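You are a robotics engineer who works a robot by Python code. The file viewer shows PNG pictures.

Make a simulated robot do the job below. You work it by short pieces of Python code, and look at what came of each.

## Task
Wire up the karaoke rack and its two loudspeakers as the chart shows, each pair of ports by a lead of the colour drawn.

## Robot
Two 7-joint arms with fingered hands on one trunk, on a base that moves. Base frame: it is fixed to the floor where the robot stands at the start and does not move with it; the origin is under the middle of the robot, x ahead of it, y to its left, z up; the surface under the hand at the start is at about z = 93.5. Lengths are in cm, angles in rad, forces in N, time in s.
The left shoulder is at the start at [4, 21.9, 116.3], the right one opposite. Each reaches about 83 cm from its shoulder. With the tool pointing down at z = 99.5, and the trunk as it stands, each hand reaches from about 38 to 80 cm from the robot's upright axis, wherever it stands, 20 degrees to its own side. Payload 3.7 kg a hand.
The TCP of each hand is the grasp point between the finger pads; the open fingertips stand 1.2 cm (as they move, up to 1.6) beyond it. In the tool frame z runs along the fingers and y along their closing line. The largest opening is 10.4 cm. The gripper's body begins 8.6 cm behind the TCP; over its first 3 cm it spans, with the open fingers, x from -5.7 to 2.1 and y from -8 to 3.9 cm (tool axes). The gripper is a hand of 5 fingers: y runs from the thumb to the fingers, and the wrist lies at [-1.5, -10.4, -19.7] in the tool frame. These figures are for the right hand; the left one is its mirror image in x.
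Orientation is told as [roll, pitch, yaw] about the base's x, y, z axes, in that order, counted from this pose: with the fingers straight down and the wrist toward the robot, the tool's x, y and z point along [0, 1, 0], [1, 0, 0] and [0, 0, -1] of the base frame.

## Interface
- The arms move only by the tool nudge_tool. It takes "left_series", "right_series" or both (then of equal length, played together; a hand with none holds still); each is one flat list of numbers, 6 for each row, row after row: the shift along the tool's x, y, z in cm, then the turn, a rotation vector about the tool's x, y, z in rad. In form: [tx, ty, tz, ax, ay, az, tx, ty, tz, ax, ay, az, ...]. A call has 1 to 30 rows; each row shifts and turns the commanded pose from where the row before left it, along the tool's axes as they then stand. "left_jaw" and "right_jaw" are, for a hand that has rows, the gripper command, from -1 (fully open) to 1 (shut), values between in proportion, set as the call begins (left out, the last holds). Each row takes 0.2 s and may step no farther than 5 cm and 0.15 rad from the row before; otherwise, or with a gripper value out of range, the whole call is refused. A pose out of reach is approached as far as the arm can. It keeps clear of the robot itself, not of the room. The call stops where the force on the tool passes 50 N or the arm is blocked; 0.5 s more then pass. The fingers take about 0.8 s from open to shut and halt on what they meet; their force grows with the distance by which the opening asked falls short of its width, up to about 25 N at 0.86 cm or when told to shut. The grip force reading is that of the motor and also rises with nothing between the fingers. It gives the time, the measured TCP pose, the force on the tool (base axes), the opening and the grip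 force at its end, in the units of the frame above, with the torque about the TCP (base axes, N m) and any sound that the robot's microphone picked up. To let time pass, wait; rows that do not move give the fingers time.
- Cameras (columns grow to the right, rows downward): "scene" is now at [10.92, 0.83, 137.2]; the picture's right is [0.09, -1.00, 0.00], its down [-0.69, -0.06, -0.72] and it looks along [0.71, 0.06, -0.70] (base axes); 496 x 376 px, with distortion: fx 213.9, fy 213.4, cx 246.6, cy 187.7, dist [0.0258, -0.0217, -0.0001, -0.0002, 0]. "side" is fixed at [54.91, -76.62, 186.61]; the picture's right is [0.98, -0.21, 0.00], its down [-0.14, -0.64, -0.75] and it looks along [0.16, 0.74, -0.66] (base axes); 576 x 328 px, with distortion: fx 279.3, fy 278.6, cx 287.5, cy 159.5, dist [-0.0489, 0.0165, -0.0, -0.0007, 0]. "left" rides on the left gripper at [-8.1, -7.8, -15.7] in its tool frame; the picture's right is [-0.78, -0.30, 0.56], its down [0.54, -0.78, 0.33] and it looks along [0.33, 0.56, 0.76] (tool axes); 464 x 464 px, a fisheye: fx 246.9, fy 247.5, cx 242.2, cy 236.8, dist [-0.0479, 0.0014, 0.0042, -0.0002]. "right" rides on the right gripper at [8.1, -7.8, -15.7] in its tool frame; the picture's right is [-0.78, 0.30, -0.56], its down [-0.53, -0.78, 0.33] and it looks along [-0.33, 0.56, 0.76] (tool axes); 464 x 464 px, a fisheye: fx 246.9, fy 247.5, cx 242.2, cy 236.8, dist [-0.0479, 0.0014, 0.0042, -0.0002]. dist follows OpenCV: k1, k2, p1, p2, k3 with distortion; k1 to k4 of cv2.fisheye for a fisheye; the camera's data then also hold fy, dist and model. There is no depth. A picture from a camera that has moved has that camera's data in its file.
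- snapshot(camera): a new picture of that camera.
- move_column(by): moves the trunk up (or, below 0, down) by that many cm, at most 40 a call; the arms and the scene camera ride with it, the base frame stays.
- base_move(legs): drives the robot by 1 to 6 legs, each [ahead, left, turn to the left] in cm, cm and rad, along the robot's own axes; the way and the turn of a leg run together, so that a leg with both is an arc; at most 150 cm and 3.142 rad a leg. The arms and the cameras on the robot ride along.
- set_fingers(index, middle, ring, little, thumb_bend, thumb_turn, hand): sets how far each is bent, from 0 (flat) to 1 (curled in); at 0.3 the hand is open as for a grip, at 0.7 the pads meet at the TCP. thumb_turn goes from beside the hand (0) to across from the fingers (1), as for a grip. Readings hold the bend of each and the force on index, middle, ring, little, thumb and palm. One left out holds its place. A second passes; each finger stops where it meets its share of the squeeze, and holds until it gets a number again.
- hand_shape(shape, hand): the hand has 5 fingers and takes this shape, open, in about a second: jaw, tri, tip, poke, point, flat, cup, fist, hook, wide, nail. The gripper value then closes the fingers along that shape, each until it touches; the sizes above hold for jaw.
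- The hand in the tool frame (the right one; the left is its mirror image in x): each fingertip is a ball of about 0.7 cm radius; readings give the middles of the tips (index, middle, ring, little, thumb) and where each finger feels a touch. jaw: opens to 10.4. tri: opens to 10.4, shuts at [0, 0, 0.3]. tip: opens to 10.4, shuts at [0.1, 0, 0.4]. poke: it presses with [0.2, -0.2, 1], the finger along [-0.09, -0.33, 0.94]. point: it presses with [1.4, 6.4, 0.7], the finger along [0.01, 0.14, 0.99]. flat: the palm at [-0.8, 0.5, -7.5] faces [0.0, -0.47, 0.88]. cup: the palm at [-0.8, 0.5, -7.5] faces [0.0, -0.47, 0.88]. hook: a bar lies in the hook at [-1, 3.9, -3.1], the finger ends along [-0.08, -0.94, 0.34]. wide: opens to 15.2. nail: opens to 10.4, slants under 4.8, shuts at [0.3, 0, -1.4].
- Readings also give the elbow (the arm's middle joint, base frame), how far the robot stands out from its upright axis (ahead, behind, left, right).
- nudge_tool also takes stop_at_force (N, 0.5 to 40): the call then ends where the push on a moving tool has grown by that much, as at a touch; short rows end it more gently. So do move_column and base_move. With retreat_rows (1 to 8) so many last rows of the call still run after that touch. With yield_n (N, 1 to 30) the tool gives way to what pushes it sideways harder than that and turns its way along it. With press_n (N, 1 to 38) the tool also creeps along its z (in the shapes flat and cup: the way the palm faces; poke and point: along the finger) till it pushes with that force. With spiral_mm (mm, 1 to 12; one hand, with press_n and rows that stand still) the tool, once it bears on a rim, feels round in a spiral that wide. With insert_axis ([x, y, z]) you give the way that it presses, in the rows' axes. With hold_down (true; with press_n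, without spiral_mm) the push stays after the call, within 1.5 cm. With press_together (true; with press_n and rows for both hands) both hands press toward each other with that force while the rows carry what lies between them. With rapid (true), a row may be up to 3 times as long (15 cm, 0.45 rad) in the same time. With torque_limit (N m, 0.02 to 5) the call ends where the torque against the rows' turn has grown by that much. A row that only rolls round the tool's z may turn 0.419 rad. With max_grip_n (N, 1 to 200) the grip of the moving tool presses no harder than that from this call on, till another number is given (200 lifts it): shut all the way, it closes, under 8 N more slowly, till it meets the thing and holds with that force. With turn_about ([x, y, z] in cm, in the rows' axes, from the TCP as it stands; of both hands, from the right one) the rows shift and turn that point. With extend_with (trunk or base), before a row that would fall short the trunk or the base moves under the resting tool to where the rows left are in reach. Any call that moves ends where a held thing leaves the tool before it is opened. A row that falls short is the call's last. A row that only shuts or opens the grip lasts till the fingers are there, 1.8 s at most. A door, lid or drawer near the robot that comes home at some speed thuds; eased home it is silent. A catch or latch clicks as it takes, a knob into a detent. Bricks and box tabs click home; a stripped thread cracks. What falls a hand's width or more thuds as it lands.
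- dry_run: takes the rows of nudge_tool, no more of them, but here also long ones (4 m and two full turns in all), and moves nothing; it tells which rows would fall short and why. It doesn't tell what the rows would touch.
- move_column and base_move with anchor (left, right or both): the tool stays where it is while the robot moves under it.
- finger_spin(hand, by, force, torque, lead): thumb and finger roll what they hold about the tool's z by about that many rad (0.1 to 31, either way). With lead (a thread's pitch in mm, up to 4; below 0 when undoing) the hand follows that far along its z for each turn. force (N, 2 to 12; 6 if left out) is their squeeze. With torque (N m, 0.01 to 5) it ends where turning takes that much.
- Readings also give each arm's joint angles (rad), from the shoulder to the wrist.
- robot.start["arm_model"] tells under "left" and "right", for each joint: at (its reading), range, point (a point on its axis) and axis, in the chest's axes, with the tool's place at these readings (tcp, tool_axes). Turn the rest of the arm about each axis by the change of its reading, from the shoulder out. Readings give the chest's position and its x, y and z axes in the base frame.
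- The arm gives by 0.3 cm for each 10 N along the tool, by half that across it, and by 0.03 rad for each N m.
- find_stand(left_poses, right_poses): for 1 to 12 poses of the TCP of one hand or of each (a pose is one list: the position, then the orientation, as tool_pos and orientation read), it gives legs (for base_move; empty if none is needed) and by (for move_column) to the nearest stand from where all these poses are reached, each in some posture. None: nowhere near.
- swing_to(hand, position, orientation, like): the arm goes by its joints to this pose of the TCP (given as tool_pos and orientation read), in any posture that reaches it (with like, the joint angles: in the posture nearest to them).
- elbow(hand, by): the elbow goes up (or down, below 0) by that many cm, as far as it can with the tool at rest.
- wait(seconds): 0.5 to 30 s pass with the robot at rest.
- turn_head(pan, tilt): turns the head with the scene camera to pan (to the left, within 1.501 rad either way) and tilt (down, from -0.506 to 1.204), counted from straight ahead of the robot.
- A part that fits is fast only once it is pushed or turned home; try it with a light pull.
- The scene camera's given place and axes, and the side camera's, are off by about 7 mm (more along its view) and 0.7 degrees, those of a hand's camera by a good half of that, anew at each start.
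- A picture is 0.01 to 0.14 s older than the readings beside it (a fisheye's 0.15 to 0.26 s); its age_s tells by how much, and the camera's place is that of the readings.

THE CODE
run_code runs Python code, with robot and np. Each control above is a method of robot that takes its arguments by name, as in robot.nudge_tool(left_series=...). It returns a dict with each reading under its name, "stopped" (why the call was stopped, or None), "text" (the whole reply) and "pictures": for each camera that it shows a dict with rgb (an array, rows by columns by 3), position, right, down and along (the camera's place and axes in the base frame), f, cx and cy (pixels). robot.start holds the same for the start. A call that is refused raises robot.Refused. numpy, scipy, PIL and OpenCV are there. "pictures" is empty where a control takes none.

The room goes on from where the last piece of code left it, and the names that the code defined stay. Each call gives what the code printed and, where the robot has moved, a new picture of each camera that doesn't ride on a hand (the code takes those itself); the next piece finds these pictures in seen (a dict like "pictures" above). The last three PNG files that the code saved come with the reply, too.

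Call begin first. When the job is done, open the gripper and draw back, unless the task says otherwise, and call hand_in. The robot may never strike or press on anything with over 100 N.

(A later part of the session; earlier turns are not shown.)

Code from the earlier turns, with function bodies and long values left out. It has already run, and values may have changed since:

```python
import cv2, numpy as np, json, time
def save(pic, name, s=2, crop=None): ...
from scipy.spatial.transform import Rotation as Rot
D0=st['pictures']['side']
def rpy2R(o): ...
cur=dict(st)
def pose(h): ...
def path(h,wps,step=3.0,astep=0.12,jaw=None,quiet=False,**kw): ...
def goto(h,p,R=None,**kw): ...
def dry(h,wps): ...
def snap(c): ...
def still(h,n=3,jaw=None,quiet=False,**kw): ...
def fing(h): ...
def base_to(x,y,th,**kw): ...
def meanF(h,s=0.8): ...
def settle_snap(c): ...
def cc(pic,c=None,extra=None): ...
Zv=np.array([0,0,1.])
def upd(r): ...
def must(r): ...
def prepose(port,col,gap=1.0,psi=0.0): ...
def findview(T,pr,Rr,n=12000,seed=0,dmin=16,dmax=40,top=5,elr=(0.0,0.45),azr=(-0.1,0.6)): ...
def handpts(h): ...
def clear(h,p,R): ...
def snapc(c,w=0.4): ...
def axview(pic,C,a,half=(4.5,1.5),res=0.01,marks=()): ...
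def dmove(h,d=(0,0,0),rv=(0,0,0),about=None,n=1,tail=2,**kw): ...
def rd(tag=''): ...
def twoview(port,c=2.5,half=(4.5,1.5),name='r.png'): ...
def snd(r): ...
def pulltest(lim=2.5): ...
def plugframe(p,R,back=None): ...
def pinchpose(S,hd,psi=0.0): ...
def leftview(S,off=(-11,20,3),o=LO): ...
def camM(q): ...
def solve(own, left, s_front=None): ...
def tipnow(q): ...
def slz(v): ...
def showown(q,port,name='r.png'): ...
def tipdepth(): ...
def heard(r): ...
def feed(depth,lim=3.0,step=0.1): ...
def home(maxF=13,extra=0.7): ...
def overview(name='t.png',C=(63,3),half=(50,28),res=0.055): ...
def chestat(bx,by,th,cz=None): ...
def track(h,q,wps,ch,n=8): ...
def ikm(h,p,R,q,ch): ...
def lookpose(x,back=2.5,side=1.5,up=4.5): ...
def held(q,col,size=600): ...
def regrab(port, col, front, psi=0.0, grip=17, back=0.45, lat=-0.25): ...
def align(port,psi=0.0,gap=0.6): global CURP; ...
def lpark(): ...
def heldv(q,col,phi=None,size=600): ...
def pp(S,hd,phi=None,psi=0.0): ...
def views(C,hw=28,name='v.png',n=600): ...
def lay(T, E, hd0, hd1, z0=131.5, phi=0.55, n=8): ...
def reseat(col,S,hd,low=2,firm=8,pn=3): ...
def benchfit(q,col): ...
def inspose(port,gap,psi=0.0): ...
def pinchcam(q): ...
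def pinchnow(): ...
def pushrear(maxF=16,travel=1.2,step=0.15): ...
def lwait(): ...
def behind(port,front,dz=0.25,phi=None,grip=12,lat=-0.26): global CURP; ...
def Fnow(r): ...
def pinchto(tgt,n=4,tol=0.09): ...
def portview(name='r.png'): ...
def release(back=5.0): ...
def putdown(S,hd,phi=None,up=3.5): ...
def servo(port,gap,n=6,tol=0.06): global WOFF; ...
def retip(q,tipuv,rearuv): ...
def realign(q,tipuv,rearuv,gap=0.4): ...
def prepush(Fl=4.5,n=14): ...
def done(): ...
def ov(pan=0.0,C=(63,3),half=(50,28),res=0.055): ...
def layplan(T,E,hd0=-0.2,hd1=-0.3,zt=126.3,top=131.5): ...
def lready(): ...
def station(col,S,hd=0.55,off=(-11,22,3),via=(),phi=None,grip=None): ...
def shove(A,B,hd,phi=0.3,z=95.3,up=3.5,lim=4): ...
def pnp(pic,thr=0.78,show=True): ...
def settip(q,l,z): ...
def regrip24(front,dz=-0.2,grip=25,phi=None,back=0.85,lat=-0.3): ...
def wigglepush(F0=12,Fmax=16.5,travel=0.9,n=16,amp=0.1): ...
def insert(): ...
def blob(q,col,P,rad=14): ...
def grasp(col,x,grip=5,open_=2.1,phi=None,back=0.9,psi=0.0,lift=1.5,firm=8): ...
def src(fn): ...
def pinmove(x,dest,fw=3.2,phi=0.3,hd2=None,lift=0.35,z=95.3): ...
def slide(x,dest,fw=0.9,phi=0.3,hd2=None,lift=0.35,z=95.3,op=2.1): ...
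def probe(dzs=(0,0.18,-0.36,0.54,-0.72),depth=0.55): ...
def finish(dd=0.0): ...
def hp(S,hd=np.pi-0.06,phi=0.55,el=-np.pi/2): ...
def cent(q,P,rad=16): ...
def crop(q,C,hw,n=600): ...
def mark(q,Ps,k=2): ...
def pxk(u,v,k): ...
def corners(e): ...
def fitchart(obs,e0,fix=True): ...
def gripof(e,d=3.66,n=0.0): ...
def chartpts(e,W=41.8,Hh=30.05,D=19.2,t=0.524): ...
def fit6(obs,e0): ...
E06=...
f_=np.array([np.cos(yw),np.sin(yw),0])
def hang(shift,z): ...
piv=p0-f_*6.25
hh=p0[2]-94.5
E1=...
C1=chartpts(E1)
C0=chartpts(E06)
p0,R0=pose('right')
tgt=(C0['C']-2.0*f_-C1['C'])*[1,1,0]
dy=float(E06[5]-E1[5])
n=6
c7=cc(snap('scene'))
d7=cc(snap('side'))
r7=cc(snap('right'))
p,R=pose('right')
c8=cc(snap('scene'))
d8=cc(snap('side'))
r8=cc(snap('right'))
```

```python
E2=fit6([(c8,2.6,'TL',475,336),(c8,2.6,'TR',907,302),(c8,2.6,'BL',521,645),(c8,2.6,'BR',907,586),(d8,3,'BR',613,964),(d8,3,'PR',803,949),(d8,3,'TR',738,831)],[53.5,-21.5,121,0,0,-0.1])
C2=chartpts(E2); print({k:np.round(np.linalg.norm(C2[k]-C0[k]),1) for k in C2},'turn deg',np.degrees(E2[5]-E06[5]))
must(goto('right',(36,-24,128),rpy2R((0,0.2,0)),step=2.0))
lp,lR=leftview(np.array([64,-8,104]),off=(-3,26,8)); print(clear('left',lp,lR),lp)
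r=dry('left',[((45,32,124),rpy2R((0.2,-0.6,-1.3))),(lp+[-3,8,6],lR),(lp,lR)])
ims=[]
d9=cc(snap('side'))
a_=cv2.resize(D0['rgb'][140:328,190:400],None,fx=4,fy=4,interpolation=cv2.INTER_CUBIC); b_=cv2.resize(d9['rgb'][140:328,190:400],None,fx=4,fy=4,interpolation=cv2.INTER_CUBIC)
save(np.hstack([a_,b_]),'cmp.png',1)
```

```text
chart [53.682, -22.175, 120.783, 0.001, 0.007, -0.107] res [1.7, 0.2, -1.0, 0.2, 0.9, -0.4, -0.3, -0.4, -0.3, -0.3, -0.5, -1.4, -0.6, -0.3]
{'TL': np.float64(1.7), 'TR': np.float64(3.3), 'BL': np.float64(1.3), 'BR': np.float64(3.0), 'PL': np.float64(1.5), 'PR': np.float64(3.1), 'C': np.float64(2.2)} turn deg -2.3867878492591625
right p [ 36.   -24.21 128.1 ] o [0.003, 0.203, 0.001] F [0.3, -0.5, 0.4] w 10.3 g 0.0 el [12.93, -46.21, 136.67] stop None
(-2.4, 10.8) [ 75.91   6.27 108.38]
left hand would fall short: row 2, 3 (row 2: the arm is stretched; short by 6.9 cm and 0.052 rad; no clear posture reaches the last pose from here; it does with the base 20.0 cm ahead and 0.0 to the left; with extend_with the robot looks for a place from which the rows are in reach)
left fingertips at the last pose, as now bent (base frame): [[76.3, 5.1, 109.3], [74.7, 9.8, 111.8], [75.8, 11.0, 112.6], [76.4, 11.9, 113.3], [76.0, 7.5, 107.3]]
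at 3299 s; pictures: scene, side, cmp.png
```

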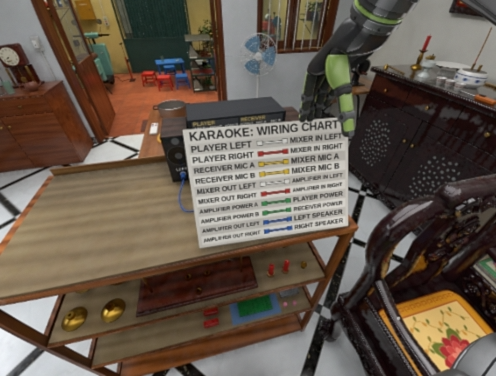

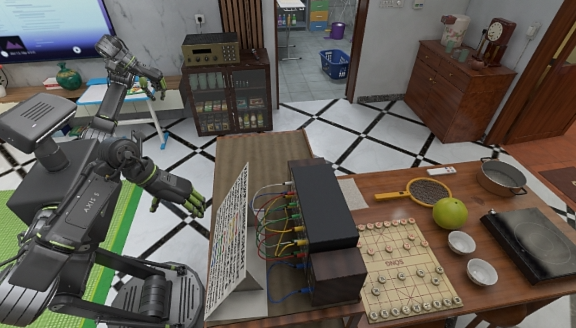

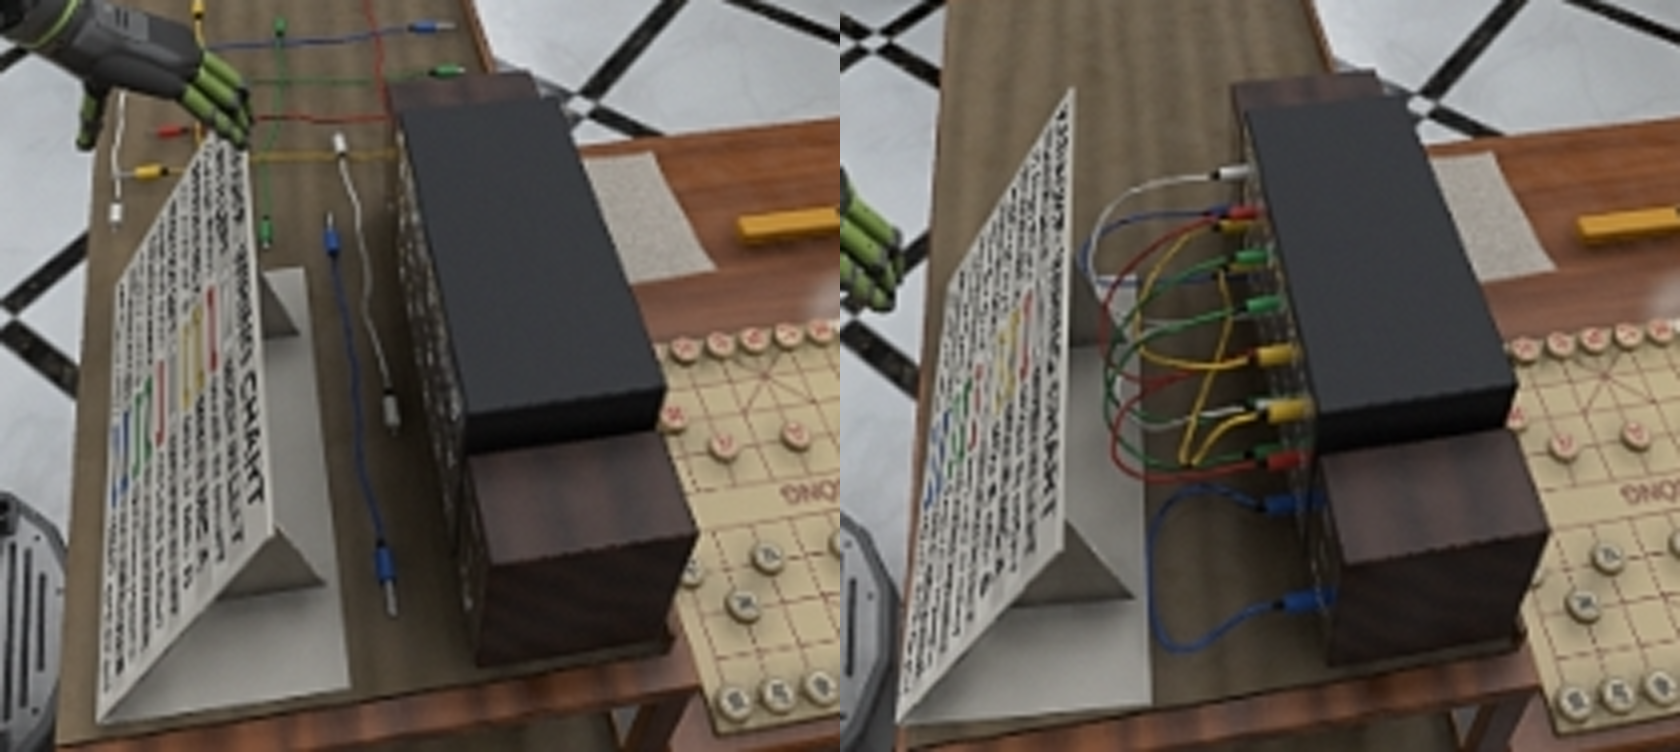

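```python
must(goto('right',*pp((42,-22,131),1.2),step=2.0,quiet=True))
must(base_to(3,3,-0.03))
ys=(-40,-24,-8); ws=[pp((60,y,127.5),0.15) for y in ys]
print([clear('right',*w) for w in ws])
r=dry('right',[pp((50,-32,131),0.6)]+ws)
if 'every row' in r['text']:
    must(goto('right',*pp((50,-32,131),0.6),step=2.0,quiet=True,jaw=0.5)); ims=[]
    for w in ws:
        must(goto('right',*w,step=2.0,quiet=True)); ims.append(cc(settle_snap('right')))
    save(np.hstack([crop(q,(68,y,102),13,620) for q,y in zip(ims,(-33,-19,-4))]),'top.png',1)
```

```text
base [2.71, 2.62, -0.034] None [53.0, 30.9, 56.3, 56.0]
[(10.2, 32.2), (10.2, 32.2), (10.2, 32.2)]
every row is in reach
right fingertips at the last pose, as now bent (base frame): [[62.2, -13.4, 126.2], [60.8, -13.8, 125.2], [59.3, -14.2, 124.7], [56.9, -14.2, 125.5], [59.9, -2.0, 125.9]]
at 3313 s; pictures: scene, side, top.png
```

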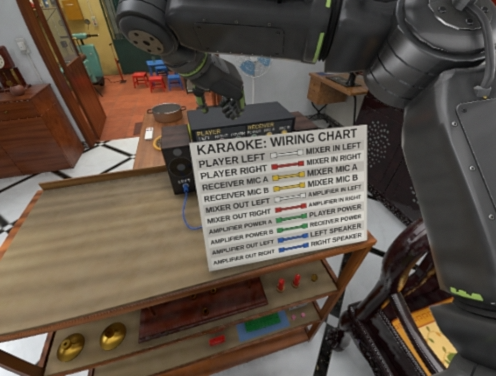

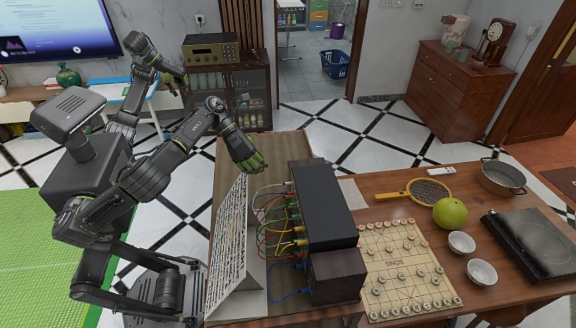

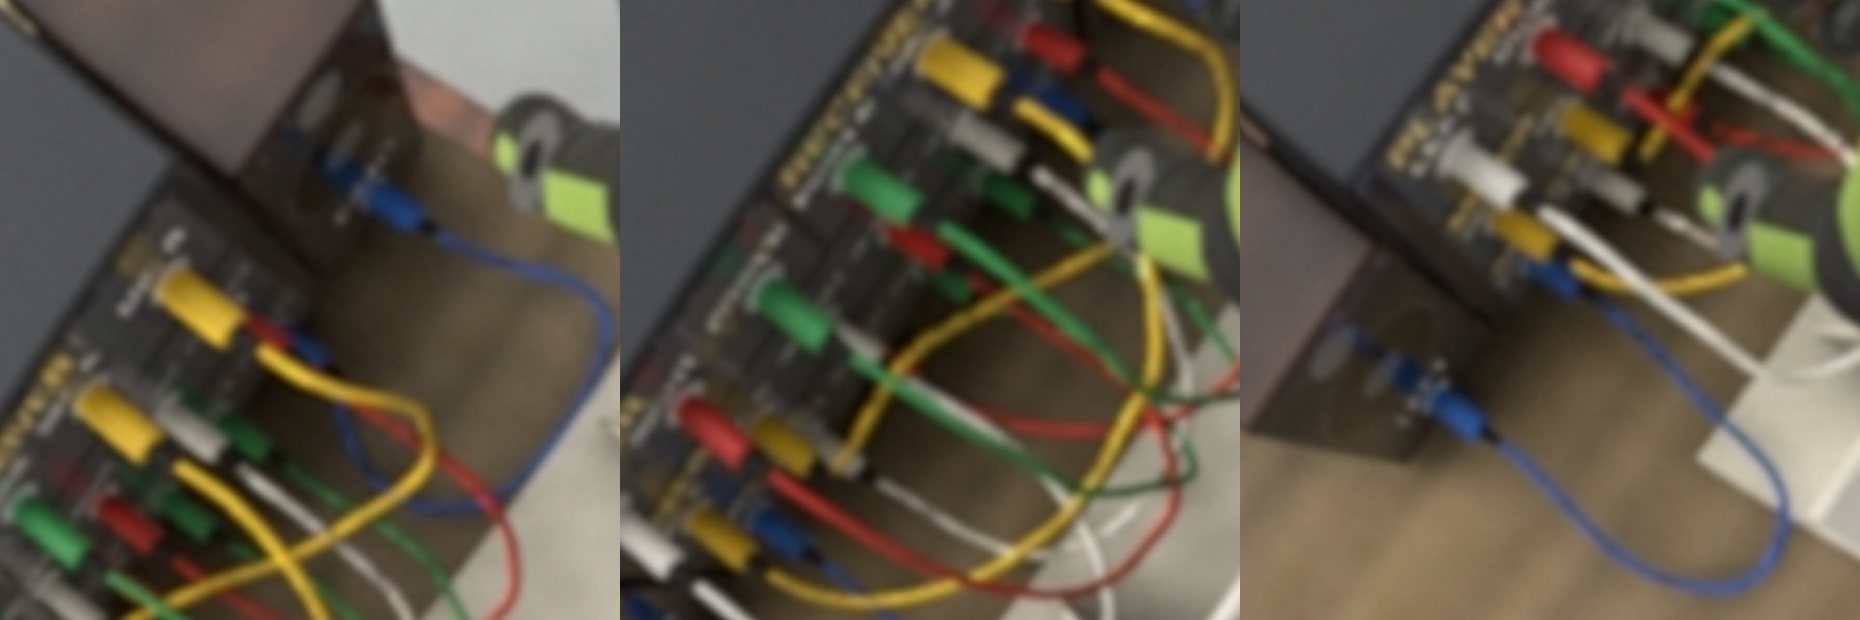

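```python
must(path('right',[pp((54,-12,131),0.6),pp((42,-18,131),1.3)],step=2.0,quiet=True))
must(base_to(-15,3,-0.03))
still('right',5,jaw=-1); upd(robot.hand_shape(shape='jaw',hand='left')); still('left',4,jaw=-1)
r=upd(robot.wait(seconds=3)); print(r['text'][:600])
d10=cc(snap('side')); print(np.abs(d10['rgb'][160:328,200:380].astype(float)-d9['rgb'][160:328,200:380]).mean())
save(cv2.resize(d10['rgb'][140:328,190:400],None,fx=5,fy=5,interpolation=cv2.INTER_CUBIC),'end.png',1)
```

```text
base [-14.64, 3.2, -0.035] None [44.9, 31.1, 56.3, 56.8]
right p [ 24.9  -16.99 129.43] o [0.555, -0.001, -0.272] F [-0.7, 0.4, 0.5] w 9.55 g 0.0 el [-1.58, -47.56, 131.4] stop None
left p [ 16.57  29.49 134.48] o [0.002, 0.0, -0.02] F [0.4, 1.0, 0.8] w 10.12 g 0.1 el [-0.25, 51.87, 134.59] stop None
time_s: 3329.6
left_tool_pos: [16.58, 29.49, 134.46]
left_orientation: [0.002, 0.0, -0.02]
left_wrist_force: [-0.3, -0.2, -0.5]
left_mean force: [-0.04, -0.05, 0.0]
left_torque: [0.0, 0.0, -0.03]
left_gripper_width: 10.12
left_finger_force: 0.0
left_shape: jaw
left_bend: [0.32, 0.3, 0.3, 0.3, 0.32, 0.97]
left_finger forces: [0.0, 0.0, 0.0, 0.0, 0.0, 0.0]
left_fingertips: [[-0.52, 5.54, 0.37], [1.14, 5.93, 0.35], [2.66, 5.94, 0.13], [4.29, 5.74, -1.9], [-0.02, -6.0, 0.15]]
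left_joint angles: [2.581, 1.108, -1.417, 1.958, 1.916, -1.951, 0.937]
left_elbow: [-0.25, 51.87, 134.59]
right_tool_pos: [
3.4894731040564375
at 3330 s; pictures: scene, side, end.png
```

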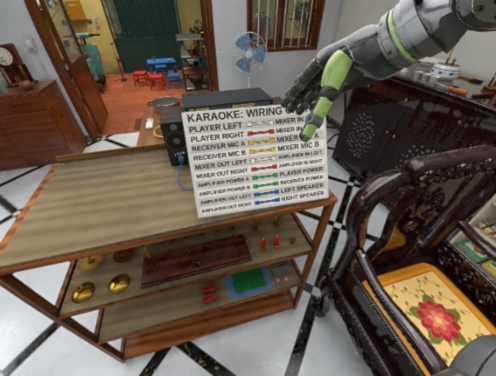

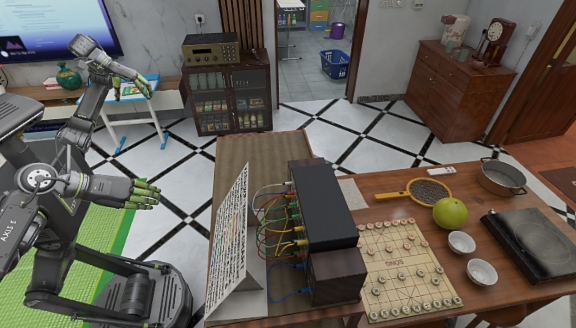

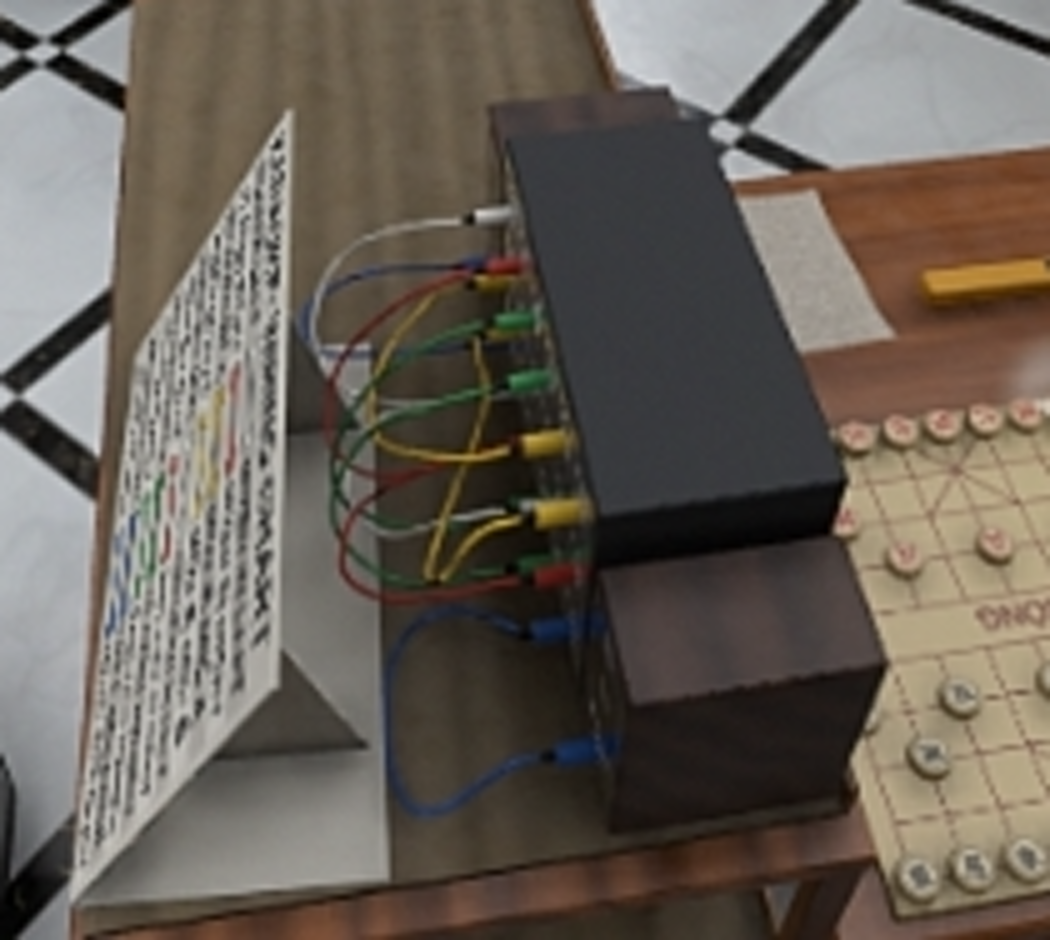

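Request:
hand_in()

```text
Handed in.
```

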